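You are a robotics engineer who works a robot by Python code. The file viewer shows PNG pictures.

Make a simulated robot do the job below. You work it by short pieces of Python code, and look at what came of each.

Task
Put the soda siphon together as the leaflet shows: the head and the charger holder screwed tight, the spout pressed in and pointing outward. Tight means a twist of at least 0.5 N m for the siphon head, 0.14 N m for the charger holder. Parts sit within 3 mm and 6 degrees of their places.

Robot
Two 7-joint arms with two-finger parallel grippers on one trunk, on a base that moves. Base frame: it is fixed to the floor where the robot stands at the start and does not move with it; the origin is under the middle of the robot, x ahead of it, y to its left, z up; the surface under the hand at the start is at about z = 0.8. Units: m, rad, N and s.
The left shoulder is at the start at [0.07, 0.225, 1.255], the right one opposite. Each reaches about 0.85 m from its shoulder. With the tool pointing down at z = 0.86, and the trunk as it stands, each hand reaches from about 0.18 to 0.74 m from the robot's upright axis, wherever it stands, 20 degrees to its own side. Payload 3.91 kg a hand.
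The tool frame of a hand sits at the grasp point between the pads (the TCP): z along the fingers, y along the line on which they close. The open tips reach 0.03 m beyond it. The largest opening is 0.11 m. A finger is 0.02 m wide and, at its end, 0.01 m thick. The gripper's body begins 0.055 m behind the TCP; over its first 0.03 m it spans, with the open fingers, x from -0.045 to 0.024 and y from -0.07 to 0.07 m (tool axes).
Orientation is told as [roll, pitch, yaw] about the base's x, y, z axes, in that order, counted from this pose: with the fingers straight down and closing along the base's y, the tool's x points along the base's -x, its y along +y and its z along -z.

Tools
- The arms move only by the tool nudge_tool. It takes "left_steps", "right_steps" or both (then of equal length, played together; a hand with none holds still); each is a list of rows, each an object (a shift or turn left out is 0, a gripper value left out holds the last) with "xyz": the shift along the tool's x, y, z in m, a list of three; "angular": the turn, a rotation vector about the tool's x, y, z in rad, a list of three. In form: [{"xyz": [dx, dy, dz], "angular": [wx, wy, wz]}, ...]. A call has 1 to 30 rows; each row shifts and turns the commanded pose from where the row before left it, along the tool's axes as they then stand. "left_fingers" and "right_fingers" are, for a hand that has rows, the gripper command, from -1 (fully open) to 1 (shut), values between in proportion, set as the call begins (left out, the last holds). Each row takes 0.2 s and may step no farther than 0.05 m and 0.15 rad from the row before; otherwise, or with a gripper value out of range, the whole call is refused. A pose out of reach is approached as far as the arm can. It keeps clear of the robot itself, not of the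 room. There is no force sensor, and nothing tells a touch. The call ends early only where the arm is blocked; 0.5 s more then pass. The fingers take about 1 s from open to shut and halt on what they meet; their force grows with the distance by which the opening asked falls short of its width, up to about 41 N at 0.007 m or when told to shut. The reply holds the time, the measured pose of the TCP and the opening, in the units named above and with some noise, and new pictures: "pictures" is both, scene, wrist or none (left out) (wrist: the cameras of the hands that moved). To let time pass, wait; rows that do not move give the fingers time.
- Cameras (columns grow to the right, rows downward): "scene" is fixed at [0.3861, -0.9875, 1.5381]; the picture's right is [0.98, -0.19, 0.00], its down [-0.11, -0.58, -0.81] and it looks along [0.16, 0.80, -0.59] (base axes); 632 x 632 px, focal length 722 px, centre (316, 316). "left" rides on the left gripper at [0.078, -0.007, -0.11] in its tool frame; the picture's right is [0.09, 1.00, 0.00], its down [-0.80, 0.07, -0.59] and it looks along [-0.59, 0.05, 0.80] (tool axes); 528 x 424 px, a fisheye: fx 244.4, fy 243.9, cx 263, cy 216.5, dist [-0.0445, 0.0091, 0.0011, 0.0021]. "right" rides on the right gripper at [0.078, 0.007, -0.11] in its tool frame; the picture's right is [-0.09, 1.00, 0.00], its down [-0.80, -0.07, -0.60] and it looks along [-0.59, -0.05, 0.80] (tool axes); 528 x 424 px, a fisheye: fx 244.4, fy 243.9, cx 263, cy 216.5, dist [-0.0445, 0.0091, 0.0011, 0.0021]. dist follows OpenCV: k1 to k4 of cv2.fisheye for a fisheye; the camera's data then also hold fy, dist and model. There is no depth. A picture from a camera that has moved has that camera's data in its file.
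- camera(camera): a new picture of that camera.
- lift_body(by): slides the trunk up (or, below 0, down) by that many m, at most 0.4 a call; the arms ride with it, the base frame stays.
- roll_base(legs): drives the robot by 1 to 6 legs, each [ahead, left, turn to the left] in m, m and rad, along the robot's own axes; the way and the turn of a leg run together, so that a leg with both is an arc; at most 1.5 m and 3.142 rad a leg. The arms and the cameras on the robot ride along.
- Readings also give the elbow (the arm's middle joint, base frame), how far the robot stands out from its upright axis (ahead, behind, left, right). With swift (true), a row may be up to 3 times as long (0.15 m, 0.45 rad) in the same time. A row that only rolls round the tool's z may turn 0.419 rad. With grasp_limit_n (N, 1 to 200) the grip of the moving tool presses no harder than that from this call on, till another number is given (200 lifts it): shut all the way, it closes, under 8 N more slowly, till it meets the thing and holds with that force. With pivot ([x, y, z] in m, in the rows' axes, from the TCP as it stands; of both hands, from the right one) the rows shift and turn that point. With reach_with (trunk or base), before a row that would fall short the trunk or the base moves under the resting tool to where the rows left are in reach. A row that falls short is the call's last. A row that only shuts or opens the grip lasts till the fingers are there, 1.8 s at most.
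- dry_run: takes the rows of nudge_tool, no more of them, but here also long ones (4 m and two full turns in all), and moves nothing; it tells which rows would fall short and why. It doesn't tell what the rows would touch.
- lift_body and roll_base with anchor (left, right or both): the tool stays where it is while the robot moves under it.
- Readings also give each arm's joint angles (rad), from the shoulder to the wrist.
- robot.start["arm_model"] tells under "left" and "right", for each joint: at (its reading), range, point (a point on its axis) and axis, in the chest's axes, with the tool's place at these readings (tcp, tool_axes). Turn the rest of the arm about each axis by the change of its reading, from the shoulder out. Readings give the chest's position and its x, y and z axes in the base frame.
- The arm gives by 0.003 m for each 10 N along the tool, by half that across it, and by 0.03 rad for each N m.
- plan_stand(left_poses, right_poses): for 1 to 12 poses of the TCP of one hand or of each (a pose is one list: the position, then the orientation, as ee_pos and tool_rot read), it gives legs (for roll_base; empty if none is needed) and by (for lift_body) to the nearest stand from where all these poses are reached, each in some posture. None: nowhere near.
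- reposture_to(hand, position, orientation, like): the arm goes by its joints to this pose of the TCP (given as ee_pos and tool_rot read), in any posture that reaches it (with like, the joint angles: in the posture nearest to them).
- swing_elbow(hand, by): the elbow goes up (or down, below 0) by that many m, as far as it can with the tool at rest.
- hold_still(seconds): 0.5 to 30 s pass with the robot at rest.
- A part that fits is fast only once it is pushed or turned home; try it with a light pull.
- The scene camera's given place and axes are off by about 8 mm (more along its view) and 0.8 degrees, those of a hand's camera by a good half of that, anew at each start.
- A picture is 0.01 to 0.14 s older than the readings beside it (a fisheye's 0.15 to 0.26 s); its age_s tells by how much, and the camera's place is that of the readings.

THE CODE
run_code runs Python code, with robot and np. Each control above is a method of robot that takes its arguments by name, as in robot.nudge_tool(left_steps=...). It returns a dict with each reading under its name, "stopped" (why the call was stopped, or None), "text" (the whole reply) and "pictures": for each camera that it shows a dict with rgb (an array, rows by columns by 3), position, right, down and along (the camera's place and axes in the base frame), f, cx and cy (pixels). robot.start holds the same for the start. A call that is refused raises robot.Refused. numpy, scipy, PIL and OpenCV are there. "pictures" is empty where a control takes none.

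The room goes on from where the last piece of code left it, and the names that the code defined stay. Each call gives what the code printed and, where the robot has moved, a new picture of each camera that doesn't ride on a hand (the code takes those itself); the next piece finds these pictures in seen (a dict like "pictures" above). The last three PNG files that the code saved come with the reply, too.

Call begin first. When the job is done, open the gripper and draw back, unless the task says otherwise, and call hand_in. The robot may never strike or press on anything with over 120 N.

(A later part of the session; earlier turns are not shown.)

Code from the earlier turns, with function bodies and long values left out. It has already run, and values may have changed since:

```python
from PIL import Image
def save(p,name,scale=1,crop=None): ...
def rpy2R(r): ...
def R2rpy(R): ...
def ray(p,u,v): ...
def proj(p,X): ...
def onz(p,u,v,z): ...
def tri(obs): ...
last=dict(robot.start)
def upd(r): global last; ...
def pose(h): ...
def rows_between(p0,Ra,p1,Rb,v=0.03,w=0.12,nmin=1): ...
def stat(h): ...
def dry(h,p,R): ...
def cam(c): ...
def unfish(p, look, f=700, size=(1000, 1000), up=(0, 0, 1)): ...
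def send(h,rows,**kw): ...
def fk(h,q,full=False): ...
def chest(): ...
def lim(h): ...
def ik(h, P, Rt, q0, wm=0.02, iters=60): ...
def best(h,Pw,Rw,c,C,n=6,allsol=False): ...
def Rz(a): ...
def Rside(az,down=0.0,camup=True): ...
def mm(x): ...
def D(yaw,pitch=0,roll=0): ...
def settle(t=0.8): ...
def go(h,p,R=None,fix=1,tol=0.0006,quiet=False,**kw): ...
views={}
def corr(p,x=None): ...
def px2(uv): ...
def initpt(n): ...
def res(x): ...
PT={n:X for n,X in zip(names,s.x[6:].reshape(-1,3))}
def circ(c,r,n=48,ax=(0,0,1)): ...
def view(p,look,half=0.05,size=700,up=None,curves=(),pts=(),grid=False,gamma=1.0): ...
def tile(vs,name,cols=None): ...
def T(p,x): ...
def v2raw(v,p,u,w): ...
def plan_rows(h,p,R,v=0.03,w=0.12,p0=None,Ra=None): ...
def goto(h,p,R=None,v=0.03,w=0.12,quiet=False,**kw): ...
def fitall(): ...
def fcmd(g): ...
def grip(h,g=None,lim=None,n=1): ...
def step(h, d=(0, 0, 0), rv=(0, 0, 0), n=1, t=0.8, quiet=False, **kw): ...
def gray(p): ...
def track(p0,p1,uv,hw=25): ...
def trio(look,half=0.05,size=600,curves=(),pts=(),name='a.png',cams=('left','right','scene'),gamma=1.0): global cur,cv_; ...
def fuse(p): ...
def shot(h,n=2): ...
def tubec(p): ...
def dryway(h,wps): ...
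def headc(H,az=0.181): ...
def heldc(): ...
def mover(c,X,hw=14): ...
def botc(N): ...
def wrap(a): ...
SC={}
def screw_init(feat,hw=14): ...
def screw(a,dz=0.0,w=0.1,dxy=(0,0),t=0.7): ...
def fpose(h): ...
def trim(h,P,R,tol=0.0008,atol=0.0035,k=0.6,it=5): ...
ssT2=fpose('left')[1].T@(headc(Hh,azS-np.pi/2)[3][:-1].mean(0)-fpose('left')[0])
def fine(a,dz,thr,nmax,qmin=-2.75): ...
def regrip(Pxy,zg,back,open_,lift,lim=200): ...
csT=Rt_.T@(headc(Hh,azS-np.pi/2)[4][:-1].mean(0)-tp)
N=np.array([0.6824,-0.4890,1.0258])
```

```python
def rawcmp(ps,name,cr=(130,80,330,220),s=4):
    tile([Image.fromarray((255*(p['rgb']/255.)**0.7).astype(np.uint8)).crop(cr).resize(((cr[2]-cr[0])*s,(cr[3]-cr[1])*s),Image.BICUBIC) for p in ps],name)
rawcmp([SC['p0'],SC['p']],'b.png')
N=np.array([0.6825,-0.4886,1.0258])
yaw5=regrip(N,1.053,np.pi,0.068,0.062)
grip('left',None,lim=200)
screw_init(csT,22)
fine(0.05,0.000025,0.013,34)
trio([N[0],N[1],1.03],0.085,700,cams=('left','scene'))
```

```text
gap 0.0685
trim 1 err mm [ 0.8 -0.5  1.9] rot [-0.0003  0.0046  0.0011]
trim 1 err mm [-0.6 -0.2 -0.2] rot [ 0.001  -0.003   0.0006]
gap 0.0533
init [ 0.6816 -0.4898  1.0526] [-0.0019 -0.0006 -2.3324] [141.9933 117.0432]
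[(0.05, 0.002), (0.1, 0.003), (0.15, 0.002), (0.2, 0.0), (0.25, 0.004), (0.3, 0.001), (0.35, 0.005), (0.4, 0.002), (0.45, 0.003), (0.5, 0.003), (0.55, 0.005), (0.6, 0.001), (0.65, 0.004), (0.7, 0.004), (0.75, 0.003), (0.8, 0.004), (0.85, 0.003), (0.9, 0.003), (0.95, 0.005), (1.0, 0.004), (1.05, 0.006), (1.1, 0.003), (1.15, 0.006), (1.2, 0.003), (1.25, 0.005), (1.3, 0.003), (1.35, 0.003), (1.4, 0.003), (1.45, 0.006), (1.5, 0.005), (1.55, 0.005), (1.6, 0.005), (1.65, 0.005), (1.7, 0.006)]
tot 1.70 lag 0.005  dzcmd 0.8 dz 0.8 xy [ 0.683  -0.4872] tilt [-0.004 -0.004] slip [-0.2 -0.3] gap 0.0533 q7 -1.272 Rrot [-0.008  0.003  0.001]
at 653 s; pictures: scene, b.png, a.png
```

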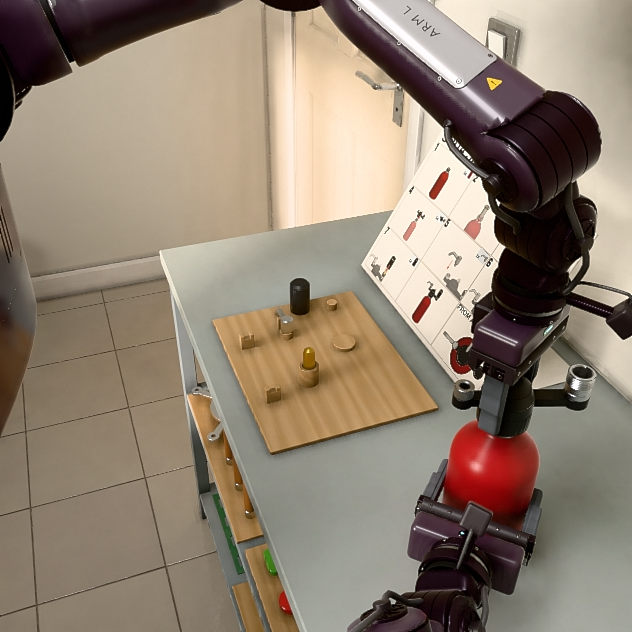

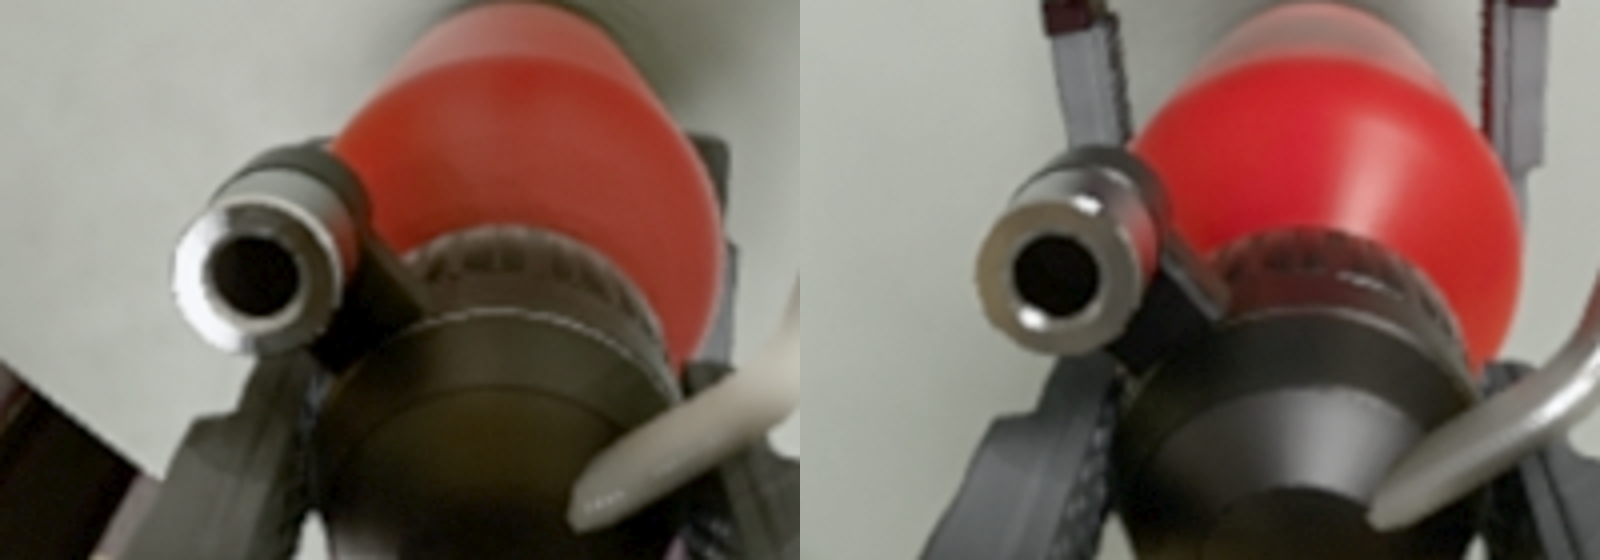

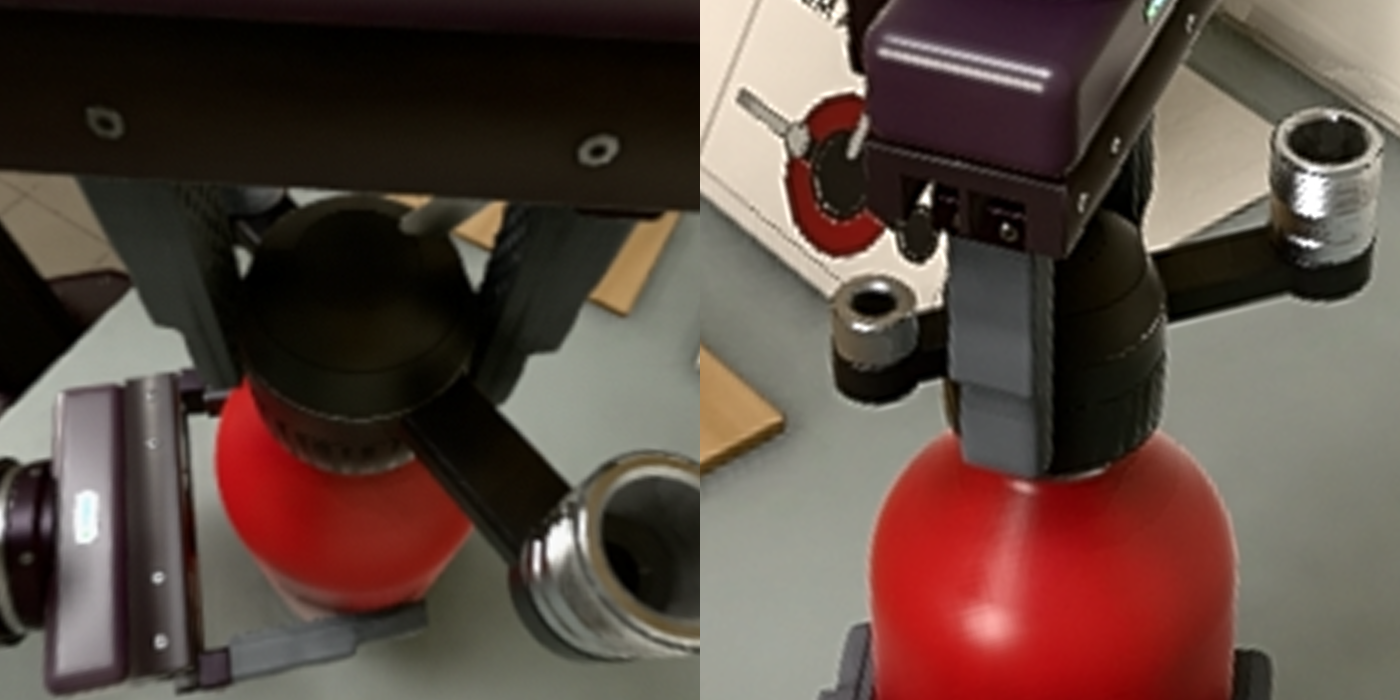

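```python
fine(0.04,0.00002,0.014,38)
trio([N[0],N[1],1.03],0.085,700,cams=('left','scene'))
```

```text
[(1.74, 0.006), (1.78, 0.007), (1.82, 0.004), (1.86, 0.007), (1.9, 0.007), (1.94, 0.006), (1.98, 0.004), (2.02, 0.009), (2.06, 0.008), (2.1, 0.01), (2.14, 0.008), (2.18, 0.008), (2.22, 0.007), (2.26, 0.011), (2.3, 0.012), (2.34, 0.004), (2.38, 0.01), (2.42, 0.011), (2.46, 0.01), (2.5, 0.013), (2.54, 0.018)]
tot 2.54 lag 0.013  dzcmd 1.3 dz 1.6 xy [ 0.6829 -0.4877] tilt [-0.001 -0.004] slip [ 0.1 -0.1] gap 0.0533 q7 -2.098 Rrot [-0.006  0.001 -0.009]
at 675 s; pictures: scene, a.png
```

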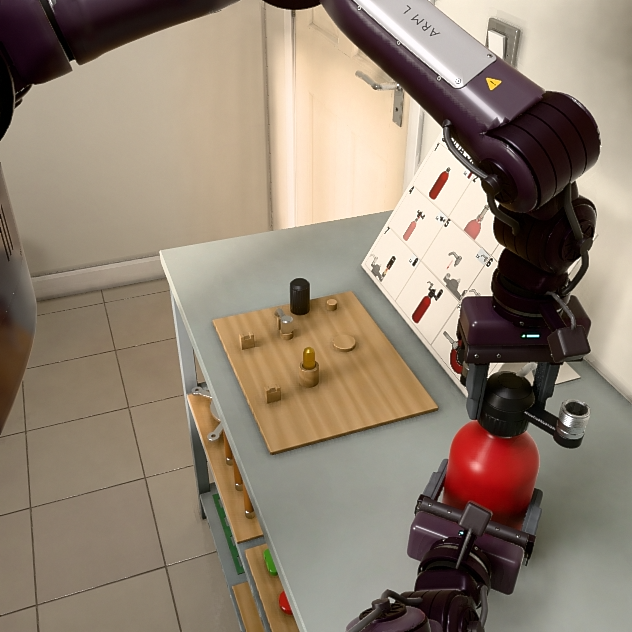

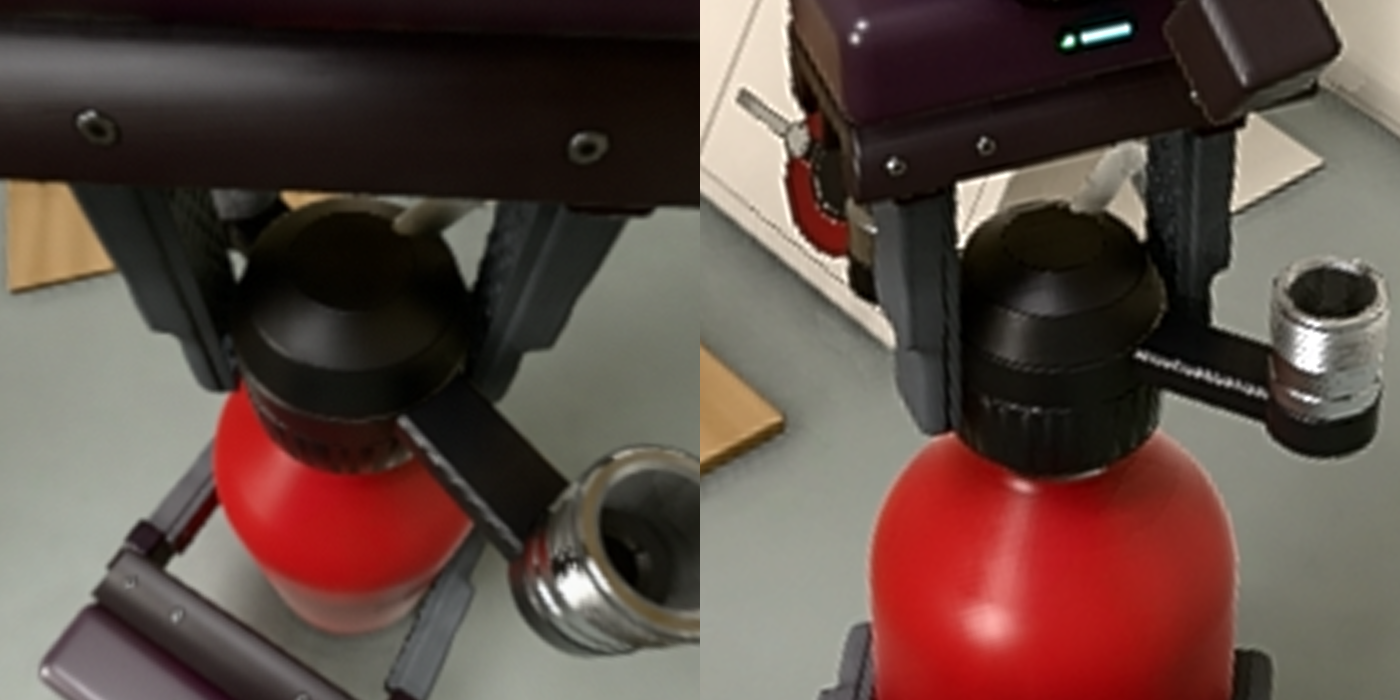

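```python
for i in range(12):
    lag,sl,r=screw(0.04,0.00002)
    if lag>0.030 or r['stopped'] or last['left_joint angles'][6]<-2.8: break
```

```text
tot 2.58 lag 0.017  dzcmd 1.3 dz 0.2 xy [ 0.6836 -0.4874] tilt [-0.004 -0.003] slip [ 0.2 -0.1] gap 0.0533 q7 -2.143 Rrot [-0.006  0.004 -0.014]
tot 2.62 lag 0.016  dzcmd 1.3 dz 0.5 xy [ 0.683  -0.4879] tilt [-0.003 -0.004] slip [ 0.2 -0.1] gap 0.0533 q7 -2.18 Rrot [-0.006  0.003 -0.012]
tot 2.66 lag 0.016  dzcmd 1.3 dz 0.4 xy [ 0.6835 -0.4882] tilt [-0.006 -0.002] slip [ 0.3 -0.1] gap 0.0533 q7 -2.215 Rrot [-0.006  0.005 -0.009]
tot 2.70 lag 0.017  dzcmd 1.4 dz 1.0 xy [ 0.6829 -0.4882] tilt [-0.003 -0.002] slip [ 0.2 -0. ] gap 0.0533 q7 -2.248 Rrot [-0.006  0.003 -0.012]
tot 2.74 lag 0.015  dzcmd 1.4 dz 0.7 xy [ 0.683  -0.4878] tilt [-0.004 -0.002] slip [ 0.2 -0.1] gap 0.0533 q7 -2.285 Rrot [-0.006  0.004 -0.015]
tot 2.78 lag 0.016  dzcmd 1.4 dz 0.5 xy [ 0.6831 -0.4878] tilt [-0.004 -0.003] slip [0.  0.1] gap 0.0533 q7 -2.316 Rrot [-0.009  0.003 -0.016]
tot 2.82 lag 0.021  dzcmd 1.4 dz 0.6 xy [ 0.6833 -0.4877] tilt [-0.001 -0.004] slip [0.1 0. ] gap 0.0533 q7 -2.349 Rrot [-0.006  0.001 -0.016]
tot 2.86 lag 0.023  dzcmd 1.4 dz 1.1 xy [ 0.6837 -0.488 ] tilt [-0.003 -0.005] slip [0.1 0.1] gap 0.0533 q7 -2.382 Rrot [-0.008  0.002 -0.016]
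tot 2.90 lag 0.021  dzcmd 1.5 dz 0.8 xy [ 0.6829 -0.4884] tilt [-0.004 -0.004] slip [0.1 0.2] gap 0.0533 q7 -2.423 Rrot [-0.008  0.004 -0.018]
tot 2.94 lag 0.026  dzcmd 1.5 dz 1.5 xy [ 0.6828 -0.4881] tilt [-0.004 -0.006] slip [0.4 0.2] gap 0.0533 q7 -2.452 Rrot [-0.008  0.003 -0.021]
tot 2.98 lag 0.023  dzcmd 1.5 dz 1.1 xy [ 0.683  -0.4884] tilt [-0.003 -0.004] slip [0.2 0.3] gap 0.0533 q7 -2.489 Rrot [-0.008  0.002 -0.018]
tot 3.02 lag 0.026  dzcmd 1.5 dz 2.0 xy [ 0.6826 -0.4873] tilt [-0.002 -0.006] slip [0.4 0.4] gap 0.0533 q7 -2.52 Rrot [-0.01   0.003 -0.019]
at 689 s; pictures: scene
```

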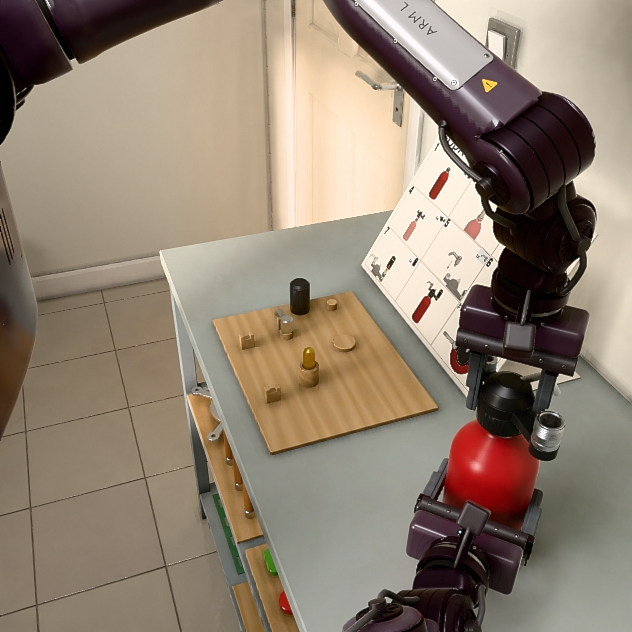

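```python
for i in range(9):
    lag,sl,r=screw(0.04,0.00002)
    if lag>0.038 or r['stopped'] or last['left_joint angles'][6]<-2.85: break
trio([N[0],N[1],1.03],0.085,700,cams=('left','scene'))
```

```text
tot 3.06 lag 0.026  dzcmd 1.5 dz 0.7 xy [ 0.6828 -0.4878] tilt [-0.001 -0.005] slip [0.4 0.4] gap 0.0533 q7 -2.555 Rrot [-0.006 -0.    -0.022]
tot 3.10 lag 0.029  dzcmd 1.6 dz 1.5 xy [ 0.6826 -0.4868] tilt [-0.001 -0.006] slip [0.5 0.5] gap 0.0533 q7 -2.587 Rrot [-0.009  0.001 -0.023]
tot 3.14 lag 0.030  dzcmd 1.6 dz 0.3 xy [ 0.6825 -0.4878] tilt [-0.003 -0.005] slip [0.3 0.5] gap 0.0533 q7 -2.623 Rrot [-0.009  0.003 -0.023]
tot 3.18 lag 0.031  dzcmd 1.6 dz 0.8 xy [ 0.6828 -0.4868] tilt [-0.003 -0.005] slip [0.  0.5] gap 0.0533 q7 -2.656 Rrot [-0.01   0.002 -0.031]
tot 3.22 lag 0.025  dzcmd 1.6 dz 0.9 xy [ 0.6831 -0.4886] tilt [0.001 0.001] slip [-3.5  2.9] gap 0.0533 q7 -2.691 Rrot [-0.004 -0.    -0.022]
tot 3.26 lag 0.027  dzcmd 1.6 dz 1.7 xy [ 0.6821 -0.4878] tilt [0.005 0.001] slip [-6.2  4.6] gap 0.0538 q7 -2.724 Rrot [-0.007 -0.001 -0.022]
tot 3.30 lag 0.030  dzcmd 1.7 dz 0.8 xy [ 0.6829 -0.4884] tilt [0.002 0.   ] slip [-9.6  6.5] gap 0.0535 q7 -2.756 Rrot [-0.005 -0.001 -0.024]
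tot 3.34 lag 0.029  dzcmd 1.7 dz 1.5 xy [ 0.6826 -0.488 ] tilt [0.002 0.   ] slip [-14.6  10.4] gap 0.0534 q7 -2.791 Rrot [-0.003 -0.002 -0.029]
tot 3.38 lag 0.039  dzcmd 1.7 dz 1.5 xy [ 0.6831 -0.488 ] tilt [ 0.005 -0.001] slip [-17.2  12.8] gap 0.0534 q7 -2.819 Rrot [-0.005 -0.002 -0.029]
at 700 s; pictures: scene, a.png
```

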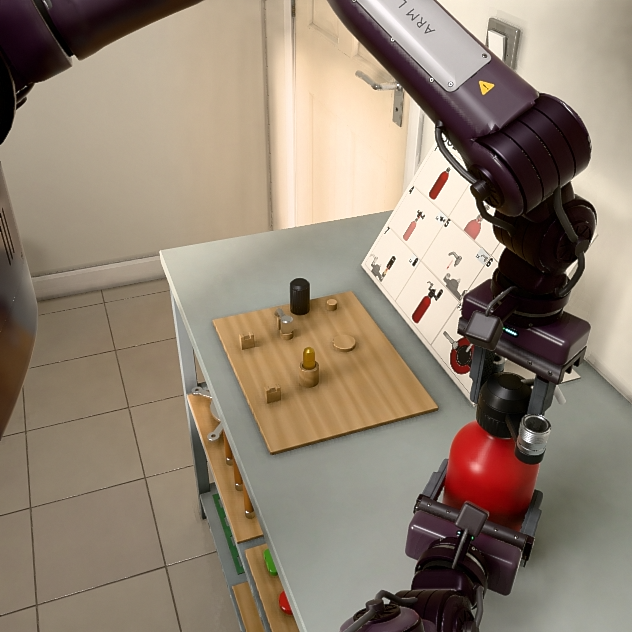

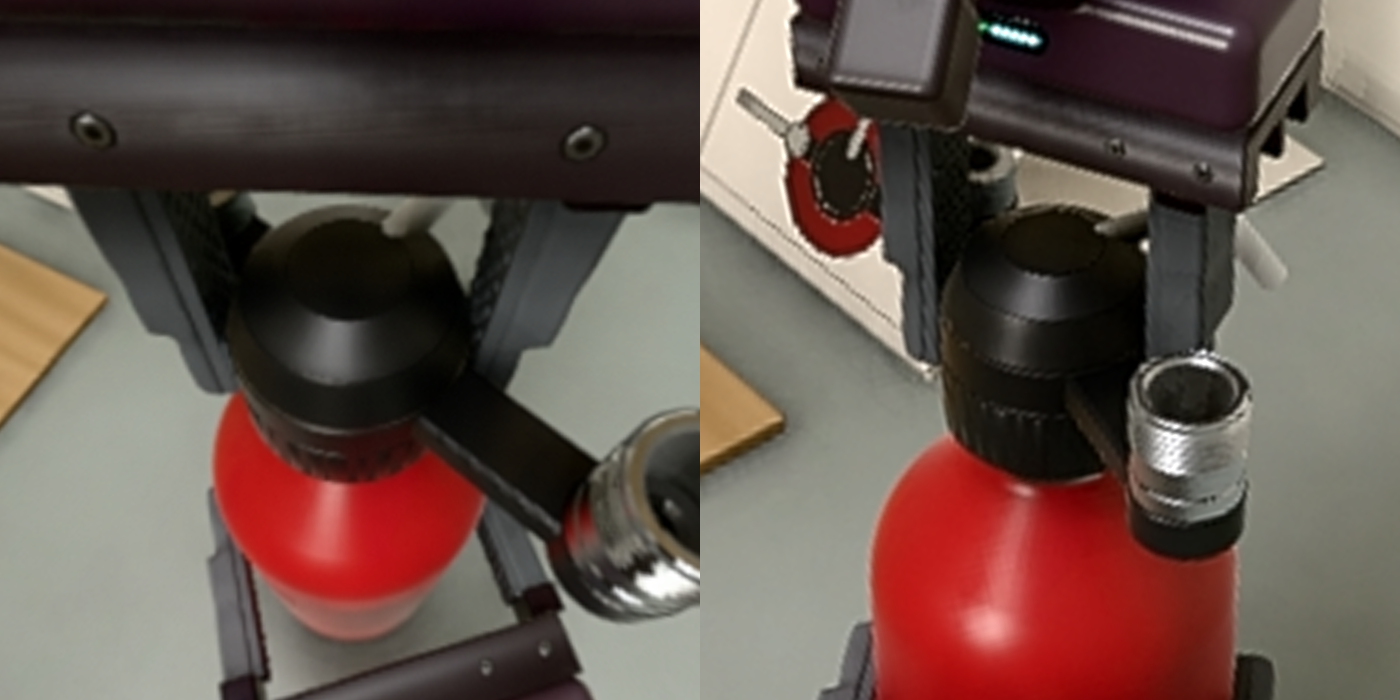

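```python
for i in range(3): screw(-0.02,0)
grip('left',0.072);screw(0,0)
step('left',[0,0,0.065],n=7)
yw=R2rpy(fpose('left')[1])[2]
views['k1']=shot('left');views['ks']=shot('scene')
go('left',[N[0],N[1]+0.02,1.135],D(yw+1.5),fix=0,w=0.14);views['k2']=shot('left')
go('left',[N[0],N[1]+0.0,1.135],D(yw+3.0),fix=0,w=0.14);views['k3']=shot('left')
go('left',[N[0]+0.02,N[1],1.135],D(yw+4.6),fix=0,w=0.14);views['k4']=shot('left')
Hh=np.array([N[0],N[1],1.0625])
vs=[view(views[k],Hh,0.09,600,gamma=0.7,curves=headc(Hh,1.49-np.pi/2)) for k in ['k1','k2','k3','k4','ks']]
tile(vs,'a.png',3)
```

```text
tot 3.36 lag 0.025  dzcmd 1.7 dz 1.0 xy [ 0.6838 -0.4876] tilt [ 0.005 -0.001] slip [-17.2  12.9] gap 0.0534 q7 -2.815 Rrot [-0.006 -0.001 -0.023]
tot 3.34 lag 0.014  dzcmd 1.7 dz 1.1 xy [ 0.6838 -0.4868] tilt [ 0.004 -0.001] slip [-17.1  13. ] gap 0.0534 q7 -2.808 Rrot [-0.006 -0.001 -0.016]
tot 3.32 lag 0.004  dzcmd 1.7 dz 0.8 xy [ 0.6833 -0.4878] tilt [ 0.004 -0.001] slip [-17.3  12.8] gap 0.0534 q7 -2.8 Rrot [-0.005 -0.    -0.006]
gap 0.0723
tot 3.32 lag 0.003  dzcmd 1.7 dz 0.7 xy [ 0.6824 -0.4864] tilt [-0.001 -0.001] slip [-17.8  14.5] gap 0.0723 q7 -2.8 Rrot [-0.002 -0.001 -0.002]
step [ 0.  0. 65.] -> [-0.7 -3.2 65.3] rot [0. 0. 0.] pos [ 0.681  -0.4896  1.118 ] gap 0.0723
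left pos [ 0.6839 -0.4683  1.1353] rot [ 0.002 -0.002  2.134] gap 0.0723 q [ 1.96   0.391 -2.066  1.421 -1.285  0.401 -1.494] t 711.4
  err [0.0014 0.0003 0.0003] [0.0006 0.0028 0.0008]
left pos [ 0.6821 -0.4871  1.1351] rot [-0.003  0.002 -2.651] gap 0.0723 q [ 1.948  0.344 -2.054  1.398 -1.285  0.403  0.033] t 714.9
  err [-0.0004  0.0015  0.0001] [ 0.0036 -0.0003 -0.001 ]
left pos [ 0.7009 -0.4875  1.1321] rot [-0.003 -0.004 -1.05 ] gap 0.0723 q [ 1.911  0.305 -2.04   1.279 -1.307  0.412  1.56 ] t 718.5
  err [-0.0016  0.0011 -0.0029] [-0.005   0.0006 -0.0001]
at 718 s; pictures: scene, a.png
```

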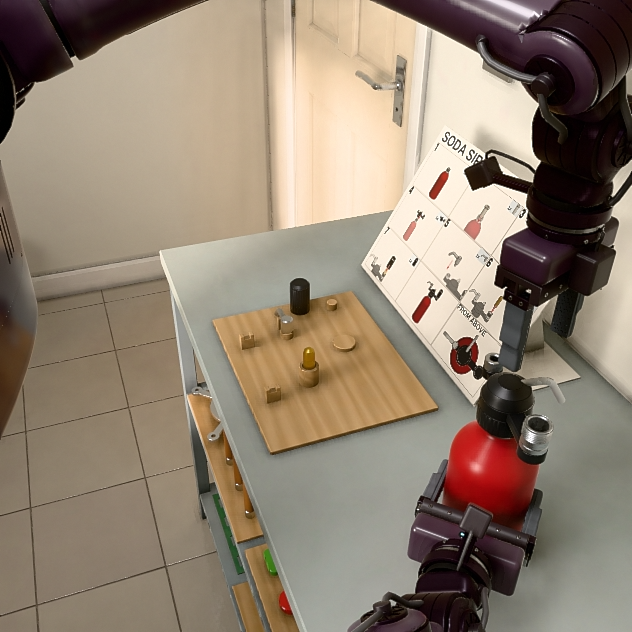

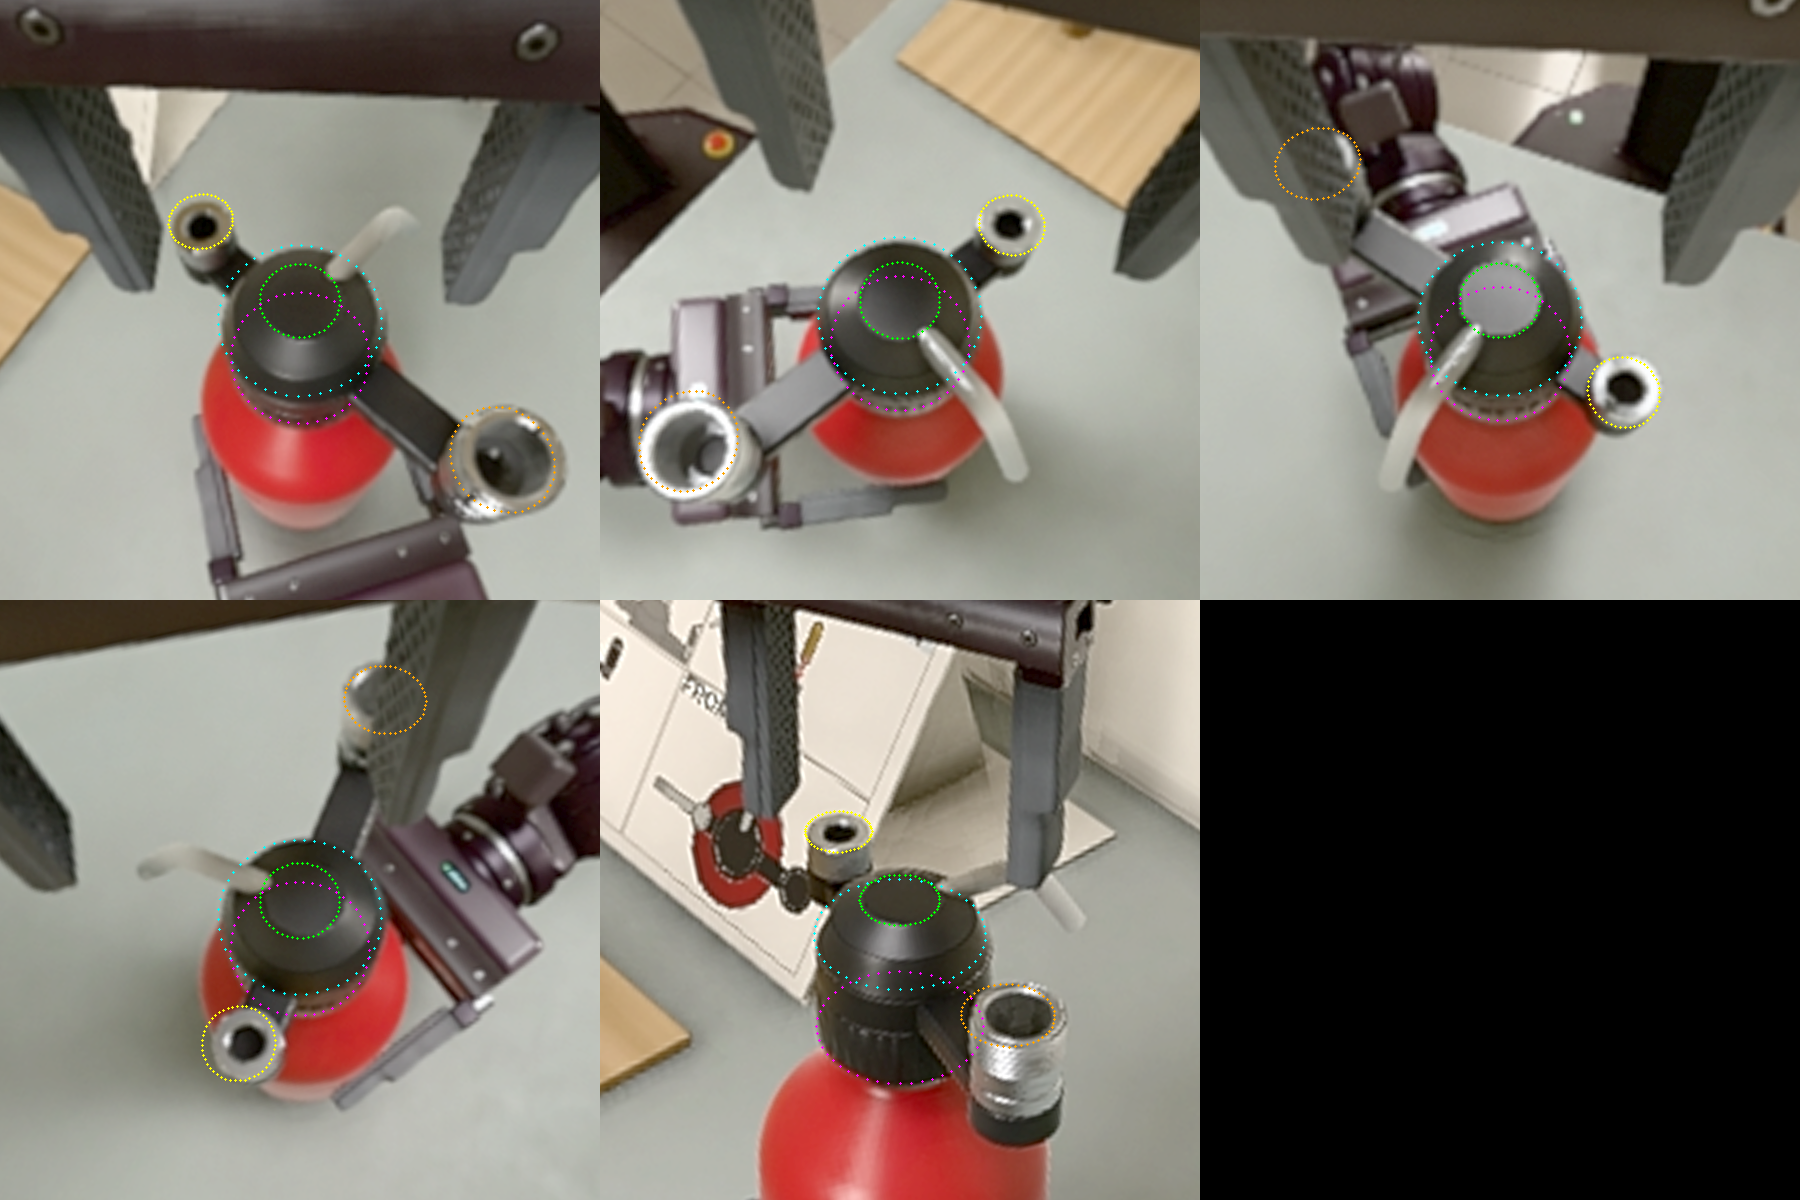

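```python
SS,e=tri([(vs[0],202,226),(vs[1],410,224),(vs[2],425,388),(vs[3],247,443),(vs[4],240,231)]);print('SS',SS,e)
CS,e=tri([(vs[0],510,458),(vs[1],90,448),(vs[4],421,414)]);print('CS',CS,e)
azS=np.arctan2(*(SS-CS)[1::-1]);print(azS,np.linalg.norm((SS-CS)[:2]),SS+(CS-SS)*0.045/0.115)
SP=PT['spout']
goto('left',[0.62,-0.3,1.14],D(-0.5),quiet=True,left_fingers=fcmd(0.05))
go('left',[0.52,-0.04,0.93],D(0.18),fix=0);views['p1']=shot('left')
go('left',[0.52,-0.04,0.92],D(0.18-np.pi/2),fix=0);views['p2']=shot('left')
go('left',[0.54,-0.04,0.92],D(0.18-np.pi),fix=0);views['p3']=shot('left')
views['ps']=shot('scene')
vs=[view(views[k],SP+[0,0.015,-0.01],0.05,600,pts=[SP]) for k in ['p1','p2','p3','f','t1','ps']]
tile(vs,'a.png',3)
```

```text
SS [ 0.6852 -0.4445  1.0573] [0.0009, 0.0006, 0.0005, 0.0013, 0.0011]
CS [ 0.679  -0.5598  1.0729] [0.0009, 0.0005, 0.0011]
1.517092430732917 0.1154707409897019 [ 0.6827 -0.4896  1.0634]
left pos [ 0.5195 -0.0409  0.9283] rot [-0.004 -0.005  0.183] gap 0.0504 q [ 1.674  1.477 -2.265  1.497 -0.97   0.051  1.874] t 726.4
  err [-0.0005 -0.0009 -0.0017] [-0.003  -0.0056  0.003 ]
left pos [ 0.5233 -0.0427  0.9226] rot [ 0.003  0.003 -1.39 ] gap 0.0504 q [ 1.639  1.45  -2.257  1.48  -0.953  0.054  0.312] t 731.1
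  err [ 0.0033 -0.0027  0.0026] [ 0.0035 -0.0024  0.0008]
left pos [ 0.5374 -0.0388  0.9185] rot [ 0.006 -0.006 -2.957] gap 0.0504 q [ 1.585  1.389 -2.213  1.401 -0.951  0.106 -1.258] t 735.0
  err [-0.0026  0.0012 -0.0015] [-0.007   0.0048  0.0046]
at 735 s; pictures: scene, a.png
```

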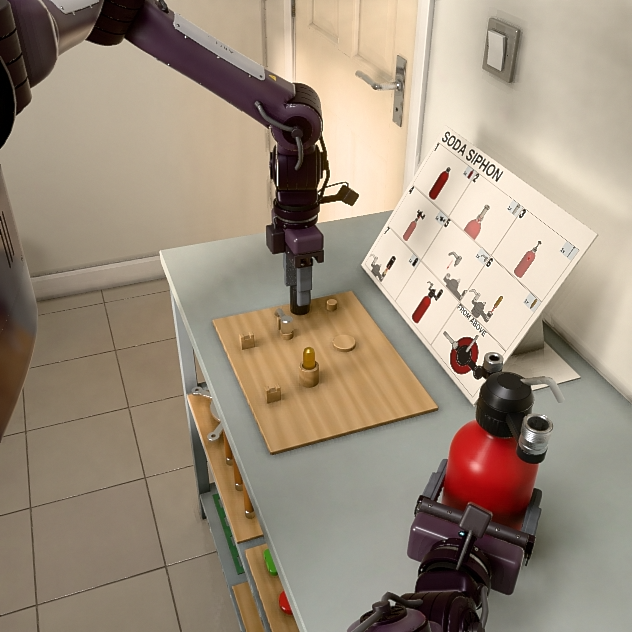

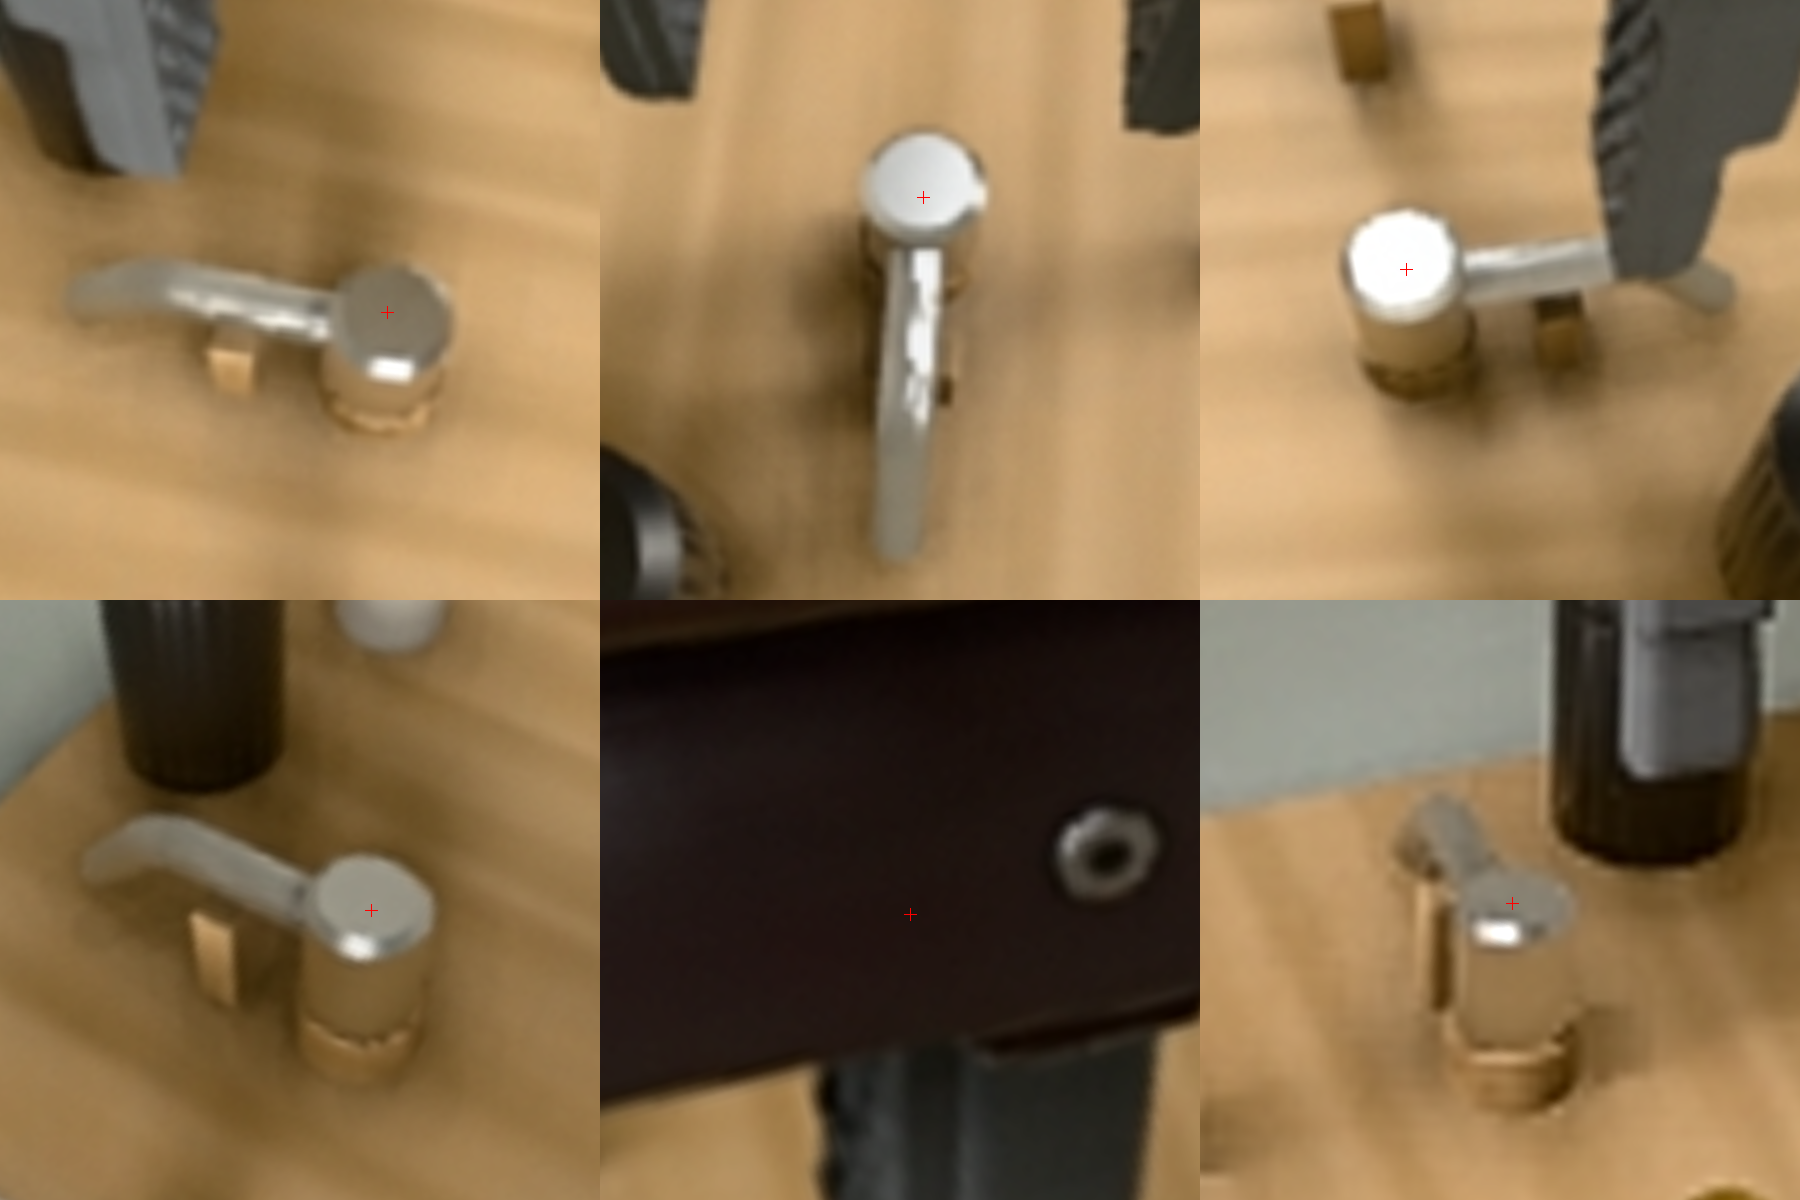

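```python
SP,e=tri([(vs[0],393,316),(vs[1],323,184),(vs[2],202,263),(vs[3],371,302),(vs[5],318,302)]);print(SP,e)
ST,e=tri([(vs[0],86,298),(vs[1],297,541),(vs[2],514,291),(vs[3],100,265)]);print(ST,e)
azP=np.arctan2(*(ST-SP)[1::-1]);print(azP,np.linalg.norm((ST-SP)[:2]))
print(onz(vs[1],315,270,SP[2]-0.005),onz(vs[1],306,420,SP[2]-0.005))
azP=1.752
go('left',[SP[0],SP[1],0.89],D(azP),fix=0,left_fingers=fcmd(0.036))
trim('left',[SP[0],SP[1],0.885],D(azP),tol=0.001,it=2)
def spc(SP,az):
    e=np.array([np.cos(az),np.sin(az),0]);return [circ(SP,0.008),circ(SP-[0,0,0.024],0.0095),np.array([SP-[0,0,0.006],SP-[0,0,0.006]+e*0.04,SP-[0,0,0.02]+e*0.057])]
trio(SP,0.05,700,curves=spc(SP,azP),cams=('left','scene'))
```

```text
[ 0.5202 -0.0424  0.8435] [0.0009, 0.0007, 0.0004, 0.0011, 0.001]
[0.5102 0.0113 0.8194] [0.0009, 0.0009, 0.0003, 0.0016]
1.756194677591421 0.05454706951123496
[ 0.5186 -0.0302  0.8385] [ 0.5139 -0.006   0.8385]
left pos [ 0.5214 -0.0406  0.892 ] rot [ 0.    -0.009  1.747] gap 0.0363 q [ 1.492  1.386 -2.215  1.419 -0.853  0.075 -2.808] t 738.9
  err [0.0012 0.0018 0.002 ] [ 0.0089  0.0016 -0.005 ]
trim 2 err mm [-0.9  0.1  0.8] rot [-0.0023 -0.0036 -0.004 ]
at 741 s; pictures: scene, a.png
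```

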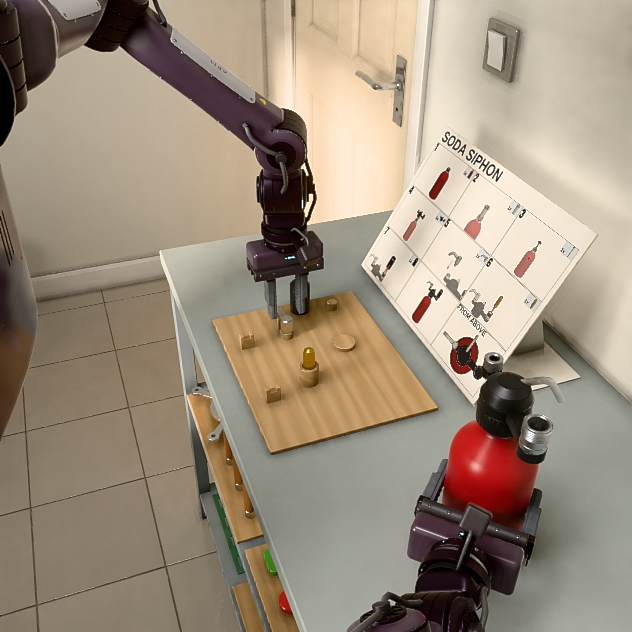

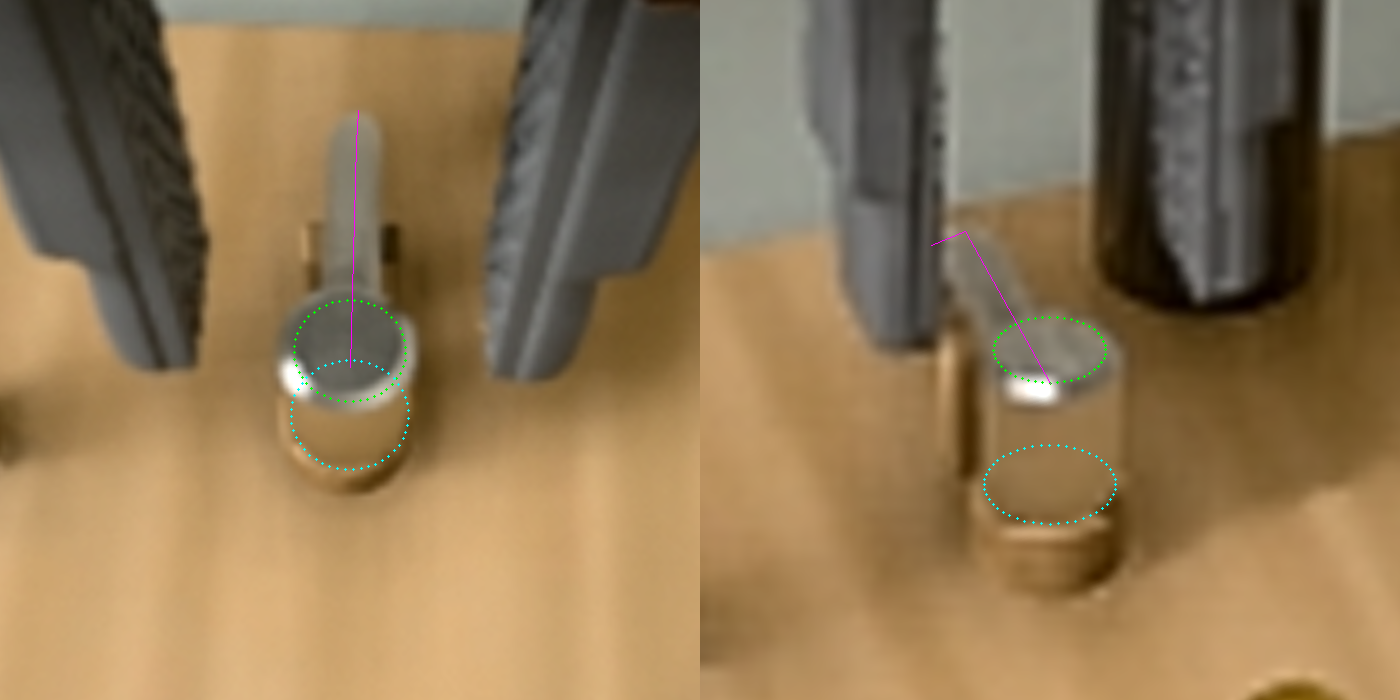

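```python
step('left',[0.0005,0,0.854-fpose('left')[0][2]],n=5)
trim('left',[0.5202,-0.0421,0.854],D(azP),it=4)
trio(SP,0.04,600,curves=spc(SP,azP),cams=('left','scene'));va=list(cv_.values())
grip('left',None,lim=200)
trio(SP,0.04,600,curves=spc(SP,azP),cams=('left','scene'));va+=list(cv_.values());pgs=cur['left']
print(pgs['tcp'],R2rpy(pgs['Rt']))
tile(va,'a.png',2)
step('left',[0,0,0.02],n=6)
step('left',[0,0,0.03],n=3)
trio(SP+[0,0,0.015],0.05,600,cams=('left','scene'),name='b.png')
```

```text
step [  0.5      0.     -31.7753] -> [  0.7  -1.1 -32.5] rot [0.001 0.    0.006] pos [ 0.5195 -0.0431  0.8541] gap 0.0363
trim 4 err mm [ 1.1  0.3 -0.4] rot [-0.0006  0.0022  0.0031]
gap 0.0179
[ 0.5213 -0.0417  0.854 ] [0.0036 0.0022 1.7551]
step [ 0.  0. 20.] -> [-1.2 -1.1 18.9] rot [ 0.006 -0.001 -0.002] pos [ 0.52   -0.0423  0.8733] gap 0.0179
step [ 0.  0. 30.] -> [ 1.2 -0.4 32.3] rot [0. 0. 0.] pos [ 0.5212 -0.0427  0.9056] gap 0.0179
at 753 s; pictures: scene, a.png, b.png
```

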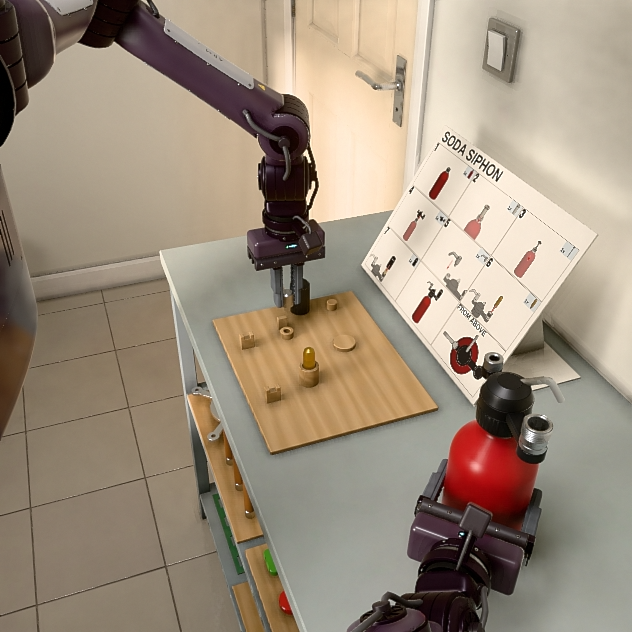

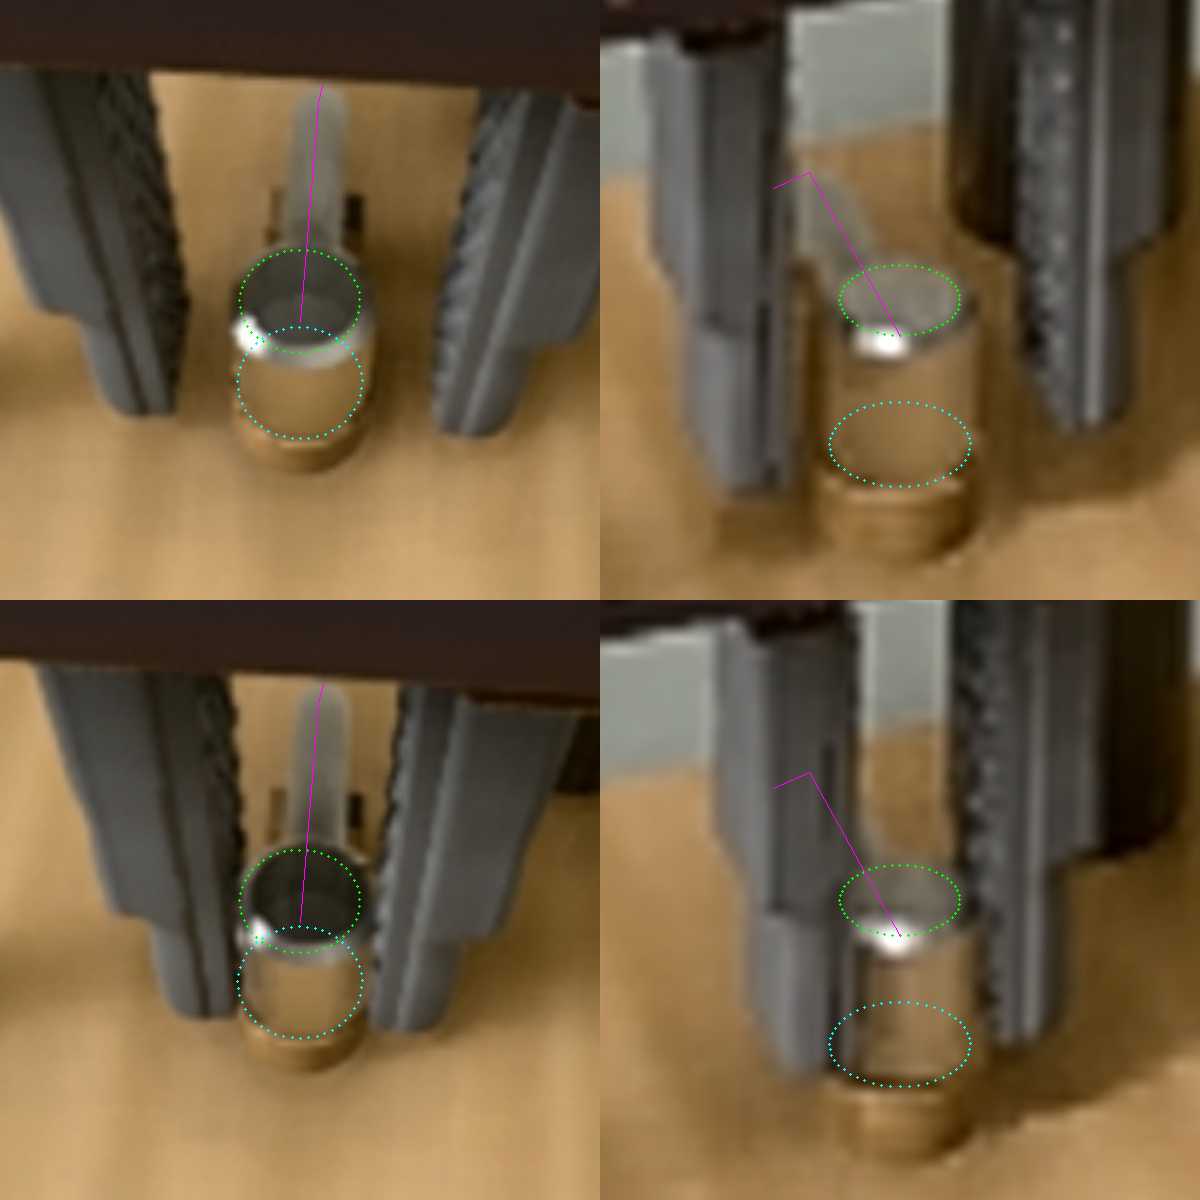

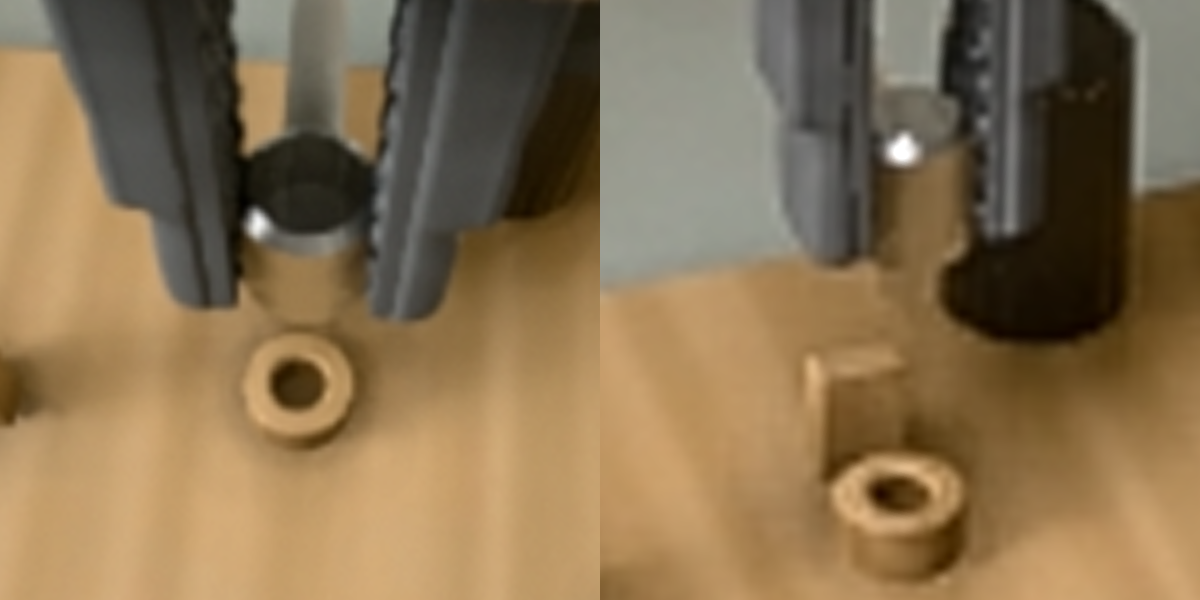

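```python
azS=1.517
goto('left',[0.58,-0.15,1.13],D(azP),quiet=True)
go('left',[SS[0],SS[1],1.135],D(azS-np.pi/2-0.4),fix=0)
def heldsp():
    p=shot('left');print('tcp',p['tcp'],R2rpy(p['Rt']));a=p['Rt'][:,2]
    return [circ(T(p,[0,0,0.035])[0],0.0095,ax=a),circ(T(p,[0,0,0.046])[0],0.0042,ax=a),circ(SS,0.0105),circ(SS,0.005)]
trio(SS+[0,0,0.03],0.04,600,curves=heldsp(),cams=('left','scene'));va=list(cv_.values())
go('left',[SS[0],SS[1],1.125],D(azS),fix=0)
trim('left',[SS[0],SS[1],1.112],D(azS))
trio(SS+[0,0,0.015],0.04,600,curves=heldsp(),cams=('left','scene'));va+=list(cv_.values())
tile(va,'a.png',2)
```

```text
left pos [ 0.6811 -0.4412  1.1374] rot [-0.002 -0.007 -0.455] gap 0.0181 q [ 1.97   0.469 -2.066  1.47  -1.293  0.377  2.168] t 763.5
  err [-0.0041  0.0033  0.0024] [-0.0049 -0.0054 -0.0012]
tcp [ 0.6812 -0.4415  1.1368] [-0.001  -0.0056 -0.4548]
left pos [ 0.6847 -0.4431  1.1262] rot [-0.003  0.003  1.519] gap 0.0181 q [ 2.047  0.407 -2.232  1.48  -1.145  0.469 -2.079] t 772.8
  err [-0.0005  0.0014  0.0012] [-0.0032 -0.0028  0.002 ]
trim 5 err mm [ 0.5  0.3 -0.3] rot [0.0026 0.0013 0.0013]
tcp [ 0.6857 -0.4442  1.1117] [ 0.0015 -0.0026  1.5183]
at 779 s; pictures: scene, a.png
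```

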